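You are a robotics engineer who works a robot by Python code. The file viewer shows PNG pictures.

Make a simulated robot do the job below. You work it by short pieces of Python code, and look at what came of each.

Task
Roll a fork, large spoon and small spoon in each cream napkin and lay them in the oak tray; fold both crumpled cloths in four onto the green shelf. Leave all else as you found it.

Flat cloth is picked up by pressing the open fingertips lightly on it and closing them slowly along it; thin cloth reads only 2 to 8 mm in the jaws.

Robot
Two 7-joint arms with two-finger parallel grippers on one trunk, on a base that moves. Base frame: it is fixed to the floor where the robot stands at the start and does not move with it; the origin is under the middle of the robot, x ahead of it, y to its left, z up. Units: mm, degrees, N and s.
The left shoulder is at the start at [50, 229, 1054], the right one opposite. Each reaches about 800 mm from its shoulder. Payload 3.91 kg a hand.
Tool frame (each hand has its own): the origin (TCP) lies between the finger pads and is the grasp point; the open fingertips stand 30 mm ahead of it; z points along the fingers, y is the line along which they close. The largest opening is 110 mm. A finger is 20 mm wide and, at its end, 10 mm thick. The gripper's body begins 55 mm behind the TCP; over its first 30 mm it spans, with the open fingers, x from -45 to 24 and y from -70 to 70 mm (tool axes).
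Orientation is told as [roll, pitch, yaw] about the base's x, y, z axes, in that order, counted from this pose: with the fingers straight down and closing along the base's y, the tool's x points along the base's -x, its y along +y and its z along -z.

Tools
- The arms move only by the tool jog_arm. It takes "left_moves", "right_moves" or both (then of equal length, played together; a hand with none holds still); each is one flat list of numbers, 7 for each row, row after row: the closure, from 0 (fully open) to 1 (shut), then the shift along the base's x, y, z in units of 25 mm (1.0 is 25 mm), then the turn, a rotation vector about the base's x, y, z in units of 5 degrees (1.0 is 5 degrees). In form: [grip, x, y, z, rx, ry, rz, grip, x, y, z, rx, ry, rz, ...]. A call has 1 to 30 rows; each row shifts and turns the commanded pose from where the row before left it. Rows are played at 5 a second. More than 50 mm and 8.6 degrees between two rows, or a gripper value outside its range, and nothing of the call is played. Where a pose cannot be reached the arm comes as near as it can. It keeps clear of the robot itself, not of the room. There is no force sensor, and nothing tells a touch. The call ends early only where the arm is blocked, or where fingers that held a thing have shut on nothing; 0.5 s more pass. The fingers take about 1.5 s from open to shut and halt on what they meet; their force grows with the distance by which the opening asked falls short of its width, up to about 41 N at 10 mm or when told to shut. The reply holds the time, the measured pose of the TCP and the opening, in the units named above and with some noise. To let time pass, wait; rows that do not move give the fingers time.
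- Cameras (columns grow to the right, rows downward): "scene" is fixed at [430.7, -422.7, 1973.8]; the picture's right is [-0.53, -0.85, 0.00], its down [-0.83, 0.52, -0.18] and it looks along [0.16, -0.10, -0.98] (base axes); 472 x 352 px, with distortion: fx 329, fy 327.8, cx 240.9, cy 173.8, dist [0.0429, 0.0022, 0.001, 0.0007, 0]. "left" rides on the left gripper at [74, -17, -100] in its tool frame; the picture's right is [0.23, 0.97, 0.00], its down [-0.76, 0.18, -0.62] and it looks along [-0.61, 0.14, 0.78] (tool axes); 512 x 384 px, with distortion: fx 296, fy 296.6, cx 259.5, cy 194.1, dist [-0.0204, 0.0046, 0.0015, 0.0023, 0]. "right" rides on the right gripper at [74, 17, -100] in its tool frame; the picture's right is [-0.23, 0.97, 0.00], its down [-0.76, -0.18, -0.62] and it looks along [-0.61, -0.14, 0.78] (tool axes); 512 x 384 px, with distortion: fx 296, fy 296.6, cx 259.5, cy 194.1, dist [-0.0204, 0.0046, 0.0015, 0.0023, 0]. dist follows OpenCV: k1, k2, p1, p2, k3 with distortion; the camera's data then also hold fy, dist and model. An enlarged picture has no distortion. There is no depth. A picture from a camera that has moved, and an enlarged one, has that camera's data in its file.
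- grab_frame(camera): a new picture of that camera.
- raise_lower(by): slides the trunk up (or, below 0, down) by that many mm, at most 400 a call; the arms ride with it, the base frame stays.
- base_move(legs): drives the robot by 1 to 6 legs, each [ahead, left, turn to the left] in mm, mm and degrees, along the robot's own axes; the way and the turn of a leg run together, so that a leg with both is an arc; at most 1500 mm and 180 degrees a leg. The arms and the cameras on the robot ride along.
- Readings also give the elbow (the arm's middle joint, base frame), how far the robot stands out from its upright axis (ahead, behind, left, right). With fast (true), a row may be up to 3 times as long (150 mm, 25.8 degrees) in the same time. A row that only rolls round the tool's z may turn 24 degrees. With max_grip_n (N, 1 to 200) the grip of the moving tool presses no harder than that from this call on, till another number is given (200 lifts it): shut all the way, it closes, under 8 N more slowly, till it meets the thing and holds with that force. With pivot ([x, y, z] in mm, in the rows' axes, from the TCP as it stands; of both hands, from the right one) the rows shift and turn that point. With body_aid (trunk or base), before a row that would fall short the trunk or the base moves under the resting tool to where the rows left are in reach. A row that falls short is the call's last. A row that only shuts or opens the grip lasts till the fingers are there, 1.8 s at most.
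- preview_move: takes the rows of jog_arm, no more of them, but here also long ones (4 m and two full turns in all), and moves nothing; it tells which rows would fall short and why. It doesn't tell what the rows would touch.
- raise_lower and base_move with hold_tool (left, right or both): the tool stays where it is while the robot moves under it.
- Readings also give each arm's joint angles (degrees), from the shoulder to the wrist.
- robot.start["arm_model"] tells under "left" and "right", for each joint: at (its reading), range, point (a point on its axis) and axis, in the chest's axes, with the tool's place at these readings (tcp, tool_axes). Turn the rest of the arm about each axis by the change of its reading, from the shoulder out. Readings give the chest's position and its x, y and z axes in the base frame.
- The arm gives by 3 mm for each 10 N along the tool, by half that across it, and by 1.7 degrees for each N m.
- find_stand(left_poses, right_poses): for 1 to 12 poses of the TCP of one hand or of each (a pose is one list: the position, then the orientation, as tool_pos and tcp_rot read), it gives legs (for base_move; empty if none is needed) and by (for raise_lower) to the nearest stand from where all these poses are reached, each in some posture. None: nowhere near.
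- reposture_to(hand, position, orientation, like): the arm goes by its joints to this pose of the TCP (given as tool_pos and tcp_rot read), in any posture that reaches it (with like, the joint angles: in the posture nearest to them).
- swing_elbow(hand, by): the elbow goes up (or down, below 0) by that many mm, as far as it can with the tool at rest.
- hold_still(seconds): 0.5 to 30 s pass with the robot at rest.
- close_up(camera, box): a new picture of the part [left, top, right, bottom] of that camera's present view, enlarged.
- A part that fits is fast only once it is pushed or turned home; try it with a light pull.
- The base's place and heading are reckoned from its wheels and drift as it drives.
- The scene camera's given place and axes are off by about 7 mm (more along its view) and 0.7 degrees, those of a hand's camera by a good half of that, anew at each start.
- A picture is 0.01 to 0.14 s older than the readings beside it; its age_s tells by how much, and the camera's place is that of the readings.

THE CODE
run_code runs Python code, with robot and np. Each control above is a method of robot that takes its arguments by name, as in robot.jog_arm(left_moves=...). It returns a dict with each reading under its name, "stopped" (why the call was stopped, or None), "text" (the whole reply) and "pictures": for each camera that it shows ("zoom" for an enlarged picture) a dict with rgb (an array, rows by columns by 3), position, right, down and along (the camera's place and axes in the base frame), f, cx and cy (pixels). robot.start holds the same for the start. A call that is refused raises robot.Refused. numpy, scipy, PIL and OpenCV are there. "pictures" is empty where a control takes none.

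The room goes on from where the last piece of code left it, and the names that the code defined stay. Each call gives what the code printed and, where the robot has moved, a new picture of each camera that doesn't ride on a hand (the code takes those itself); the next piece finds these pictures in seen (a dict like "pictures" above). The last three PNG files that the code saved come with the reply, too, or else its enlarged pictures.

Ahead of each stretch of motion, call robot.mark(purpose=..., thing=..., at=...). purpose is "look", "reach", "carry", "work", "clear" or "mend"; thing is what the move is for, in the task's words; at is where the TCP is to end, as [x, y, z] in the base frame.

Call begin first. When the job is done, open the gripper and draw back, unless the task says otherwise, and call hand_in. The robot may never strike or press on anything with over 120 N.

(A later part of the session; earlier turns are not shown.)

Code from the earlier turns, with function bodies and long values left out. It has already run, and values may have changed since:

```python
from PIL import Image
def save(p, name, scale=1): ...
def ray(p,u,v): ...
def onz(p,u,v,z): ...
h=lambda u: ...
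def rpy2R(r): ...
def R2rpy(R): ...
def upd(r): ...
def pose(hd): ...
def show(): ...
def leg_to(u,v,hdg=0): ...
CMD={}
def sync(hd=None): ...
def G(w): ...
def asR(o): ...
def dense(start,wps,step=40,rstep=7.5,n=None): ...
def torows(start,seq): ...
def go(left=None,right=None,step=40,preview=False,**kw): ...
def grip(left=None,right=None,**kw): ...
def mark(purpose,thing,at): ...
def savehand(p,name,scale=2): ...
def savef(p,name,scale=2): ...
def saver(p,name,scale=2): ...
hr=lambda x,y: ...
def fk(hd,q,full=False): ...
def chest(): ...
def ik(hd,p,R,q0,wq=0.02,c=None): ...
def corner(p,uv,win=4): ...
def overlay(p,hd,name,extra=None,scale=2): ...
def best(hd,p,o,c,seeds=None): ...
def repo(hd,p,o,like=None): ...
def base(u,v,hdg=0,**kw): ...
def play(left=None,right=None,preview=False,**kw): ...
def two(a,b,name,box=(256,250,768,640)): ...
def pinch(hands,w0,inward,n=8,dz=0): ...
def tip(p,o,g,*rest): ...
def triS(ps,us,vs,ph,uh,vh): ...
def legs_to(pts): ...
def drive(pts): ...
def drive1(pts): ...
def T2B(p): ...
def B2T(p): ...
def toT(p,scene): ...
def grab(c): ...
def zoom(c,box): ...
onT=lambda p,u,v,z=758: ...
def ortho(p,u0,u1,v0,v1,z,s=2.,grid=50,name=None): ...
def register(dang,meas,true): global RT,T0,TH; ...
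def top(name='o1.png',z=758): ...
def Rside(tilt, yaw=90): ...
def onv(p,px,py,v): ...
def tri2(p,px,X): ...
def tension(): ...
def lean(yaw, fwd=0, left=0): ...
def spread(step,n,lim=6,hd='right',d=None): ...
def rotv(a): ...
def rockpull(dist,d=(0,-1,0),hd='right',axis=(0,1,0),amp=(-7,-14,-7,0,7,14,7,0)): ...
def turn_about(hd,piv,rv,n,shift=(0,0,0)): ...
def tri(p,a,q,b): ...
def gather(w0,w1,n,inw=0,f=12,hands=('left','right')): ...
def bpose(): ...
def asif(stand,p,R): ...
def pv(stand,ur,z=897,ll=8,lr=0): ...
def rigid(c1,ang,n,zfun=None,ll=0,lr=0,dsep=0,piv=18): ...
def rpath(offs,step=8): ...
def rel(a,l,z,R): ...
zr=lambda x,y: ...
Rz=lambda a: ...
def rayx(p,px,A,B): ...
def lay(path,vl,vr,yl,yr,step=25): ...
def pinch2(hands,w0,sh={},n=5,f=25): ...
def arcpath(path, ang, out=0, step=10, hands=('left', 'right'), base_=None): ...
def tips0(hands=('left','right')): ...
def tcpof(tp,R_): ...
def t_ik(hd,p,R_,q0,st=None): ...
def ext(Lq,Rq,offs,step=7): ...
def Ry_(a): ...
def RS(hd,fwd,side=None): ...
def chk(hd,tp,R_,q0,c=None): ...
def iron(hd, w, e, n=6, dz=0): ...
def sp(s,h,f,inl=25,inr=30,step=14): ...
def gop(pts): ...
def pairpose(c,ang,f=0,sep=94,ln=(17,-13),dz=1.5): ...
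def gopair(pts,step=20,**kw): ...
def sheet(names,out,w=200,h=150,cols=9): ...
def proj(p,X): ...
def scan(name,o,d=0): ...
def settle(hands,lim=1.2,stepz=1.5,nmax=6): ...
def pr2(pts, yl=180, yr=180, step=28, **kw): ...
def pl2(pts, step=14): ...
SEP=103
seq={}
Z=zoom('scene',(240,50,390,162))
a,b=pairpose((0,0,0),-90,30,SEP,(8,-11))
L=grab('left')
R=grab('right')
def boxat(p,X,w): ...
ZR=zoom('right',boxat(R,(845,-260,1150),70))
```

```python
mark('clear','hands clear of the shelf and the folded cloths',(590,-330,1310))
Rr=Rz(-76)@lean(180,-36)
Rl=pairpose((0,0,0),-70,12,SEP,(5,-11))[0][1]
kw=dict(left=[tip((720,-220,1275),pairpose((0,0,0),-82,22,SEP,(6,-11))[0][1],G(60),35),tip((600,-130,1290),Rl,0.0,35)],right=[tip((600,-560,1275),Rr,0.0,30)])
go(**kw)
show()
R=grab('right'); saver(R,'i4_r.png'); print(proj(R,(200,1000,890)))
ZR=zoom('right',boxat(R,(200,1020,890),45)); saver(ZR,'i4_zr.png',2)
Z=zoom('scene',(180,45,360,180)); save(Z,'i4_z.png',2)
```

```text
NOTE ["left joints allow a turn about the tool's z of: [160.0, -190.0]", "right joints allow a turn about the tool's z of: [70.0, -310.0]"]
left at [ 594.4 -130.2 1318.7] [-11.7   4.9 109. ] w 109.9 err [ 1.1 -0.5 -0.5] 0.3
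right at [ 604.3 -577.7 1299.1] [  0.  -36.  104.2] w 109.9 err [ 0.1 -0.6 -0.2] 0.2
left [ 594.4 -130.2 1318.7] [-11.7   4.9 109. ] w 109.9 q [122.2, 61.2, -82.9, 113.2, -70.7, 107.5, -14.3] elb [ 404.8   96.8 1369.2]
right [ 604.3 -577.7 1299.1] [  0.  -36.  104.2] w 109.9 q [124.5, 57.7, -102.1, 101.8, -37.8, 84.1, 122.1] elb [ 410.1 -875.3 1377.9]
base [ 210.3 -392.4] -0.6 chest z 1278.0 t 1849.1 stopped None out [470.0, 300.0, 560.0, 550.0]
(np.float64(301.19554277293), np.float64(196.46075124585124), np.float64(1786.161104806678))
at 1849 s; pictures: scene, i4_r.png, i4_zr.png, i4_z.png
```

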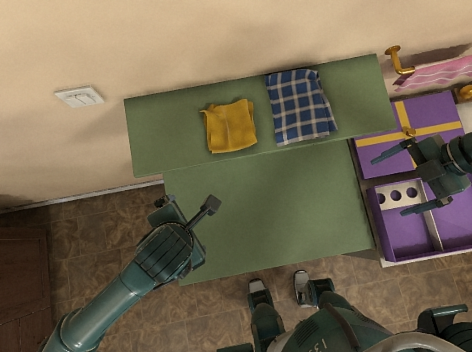

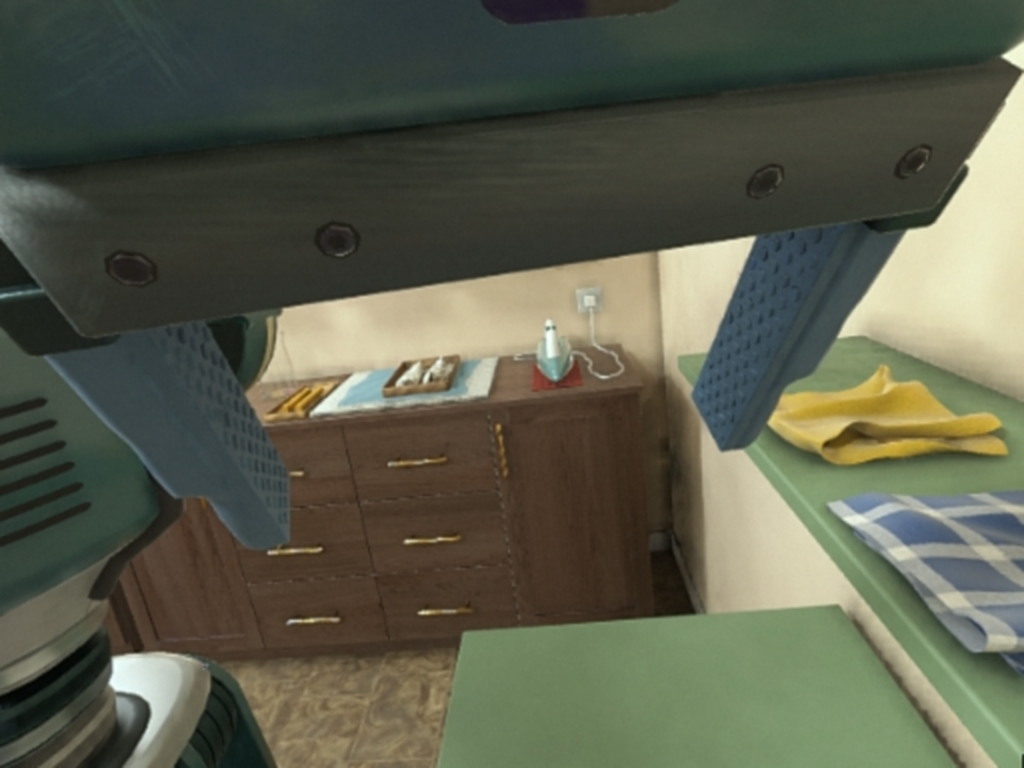

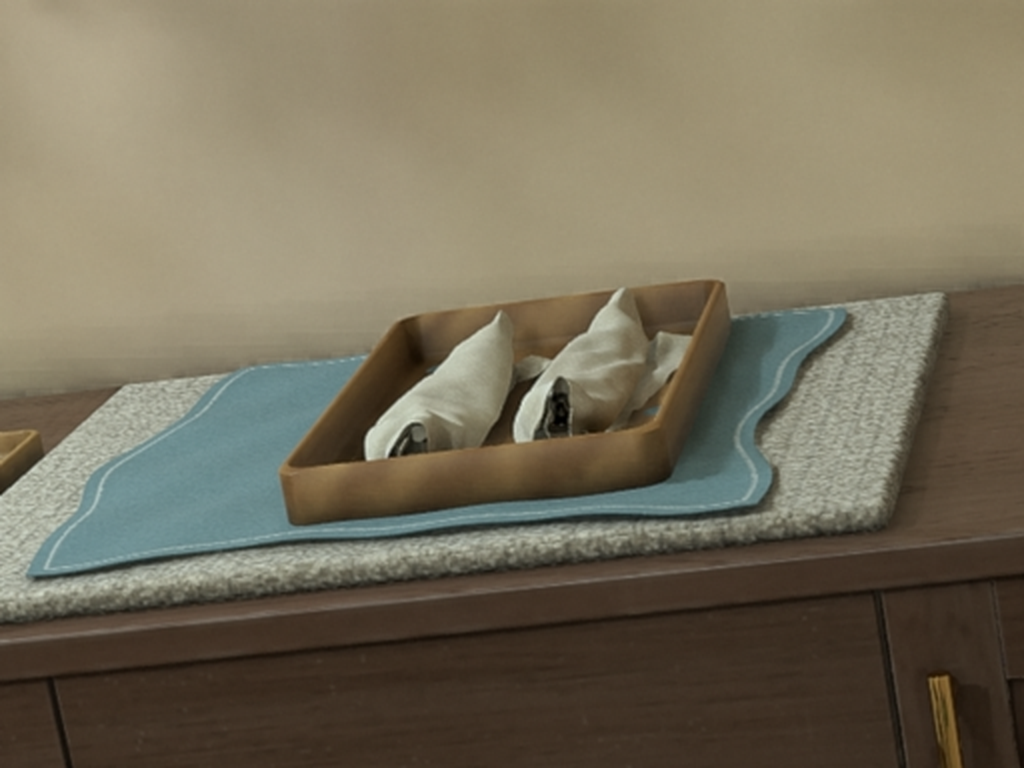

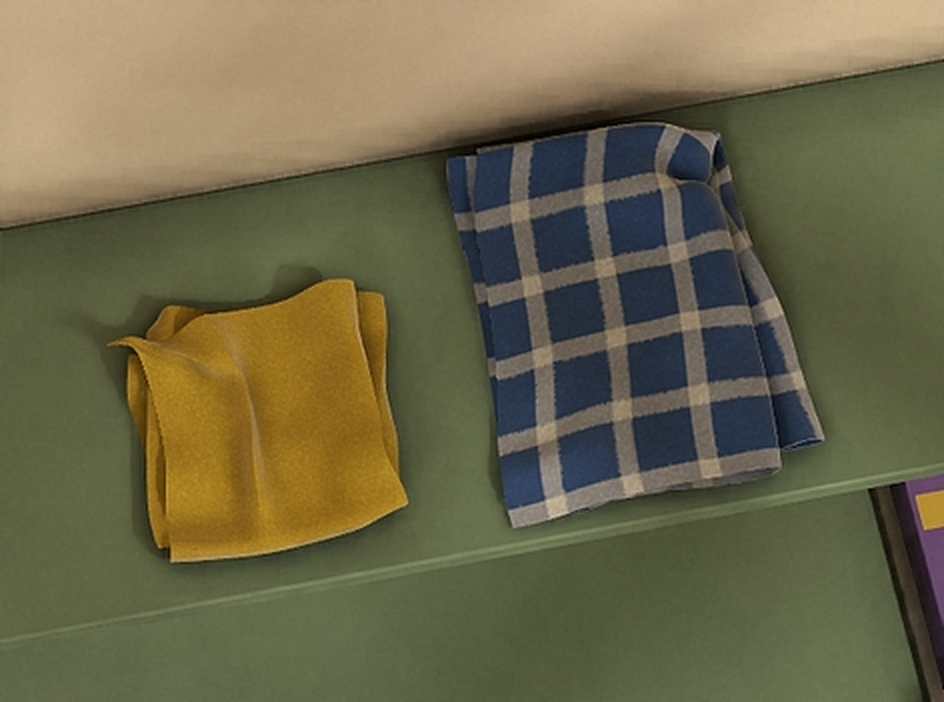

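```python
ZR=zoom('right',(275,150,395,240)); saver(ZR,'i5_zr.png',2)
S=grab('scene')
a=np.array(Image.open('scene.png').convert('RGB').resize((708,528))); b=np.array(Image.fromarray(np.asarray(S['rgb']).astype(np.uint8)).resize((708,528)))
Image.fromarray(np.hstack([a,b])).save('i5_cmp.png')
ZY=zoom('right',(0,140,140,215)); saver(ZY,'i5_y.png',2)
```

```text
at 1849 s; pictures: i5_zr.png, i5_cmp.png, i5_y.png
```

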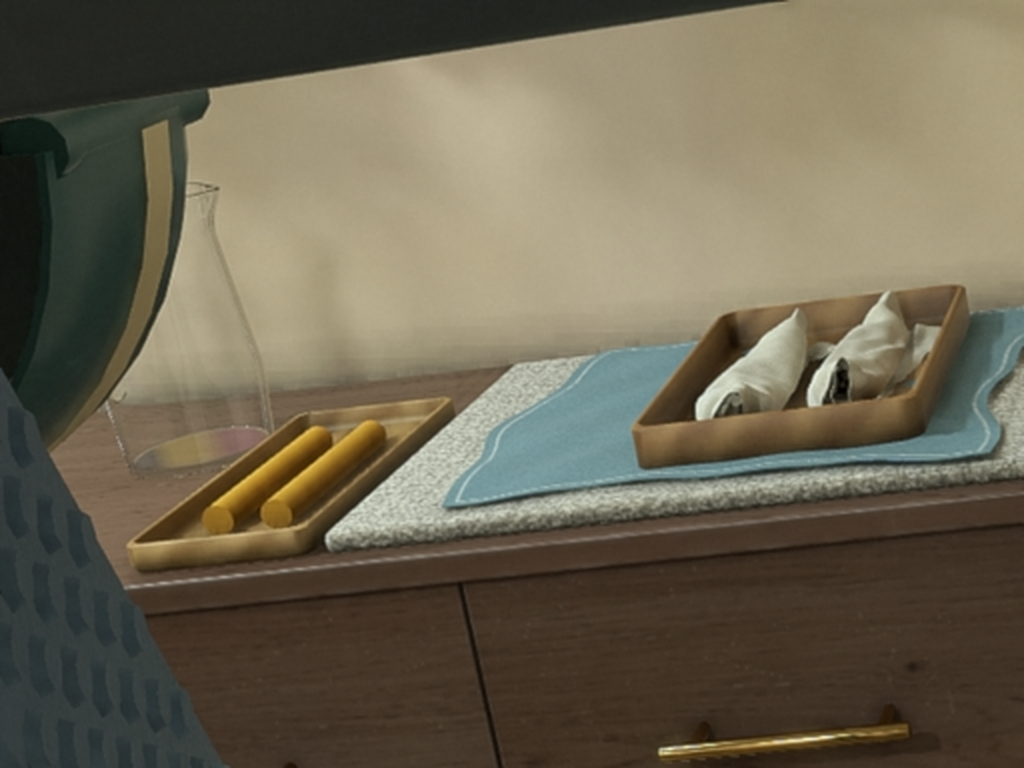

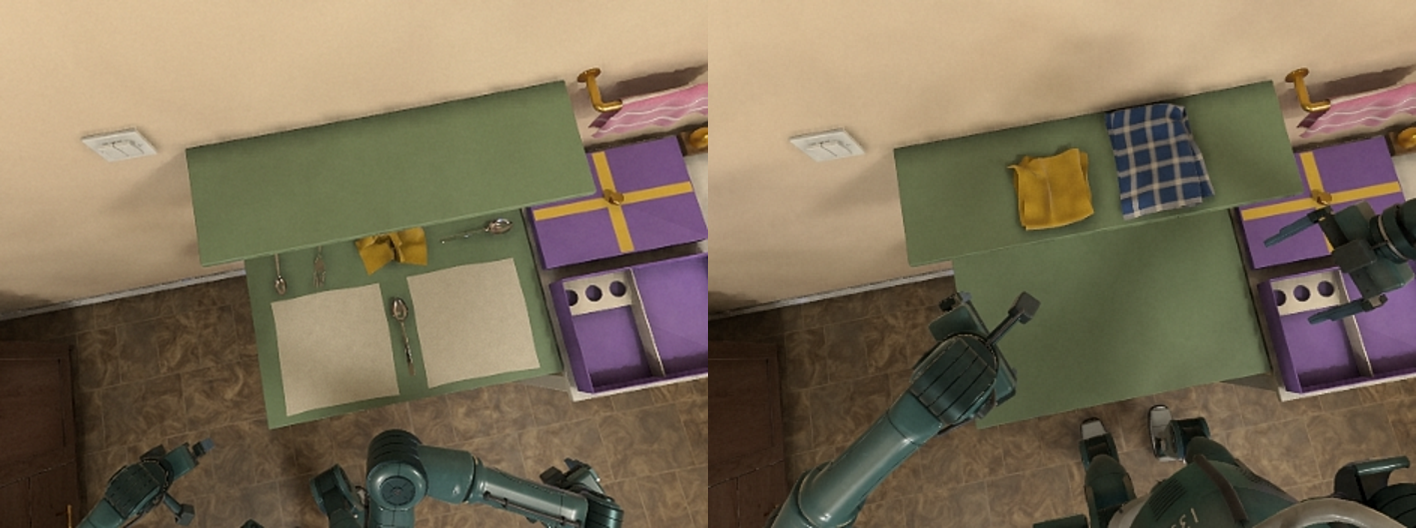

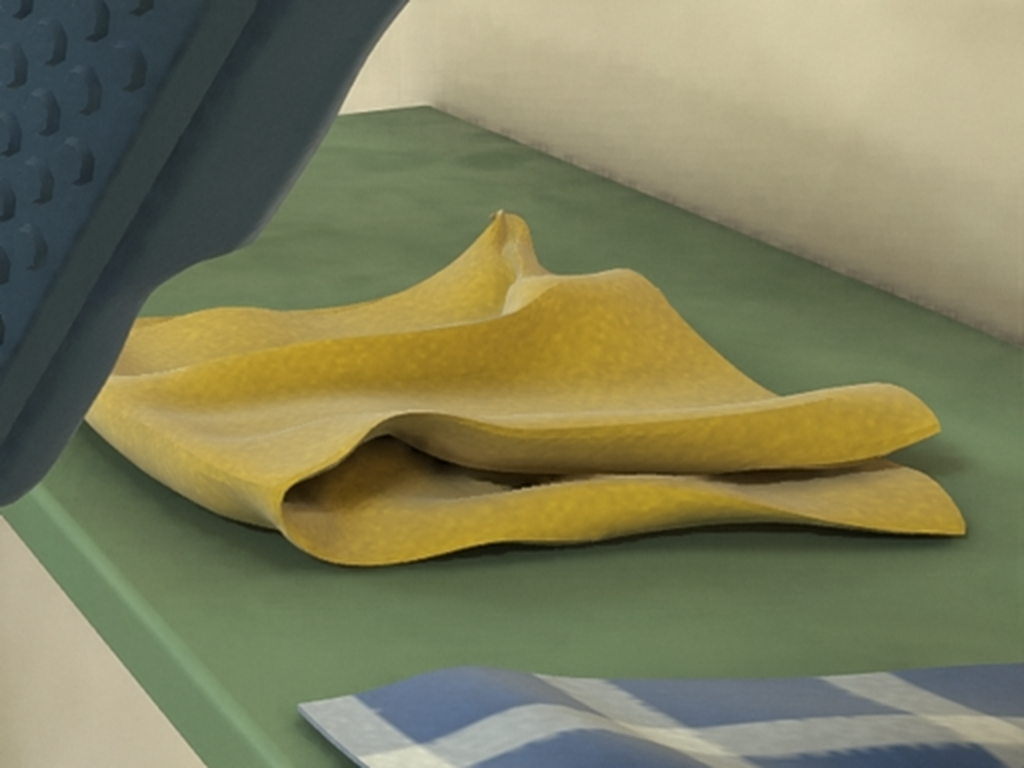

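Request:
hand_in()

```text
Handed in.
```

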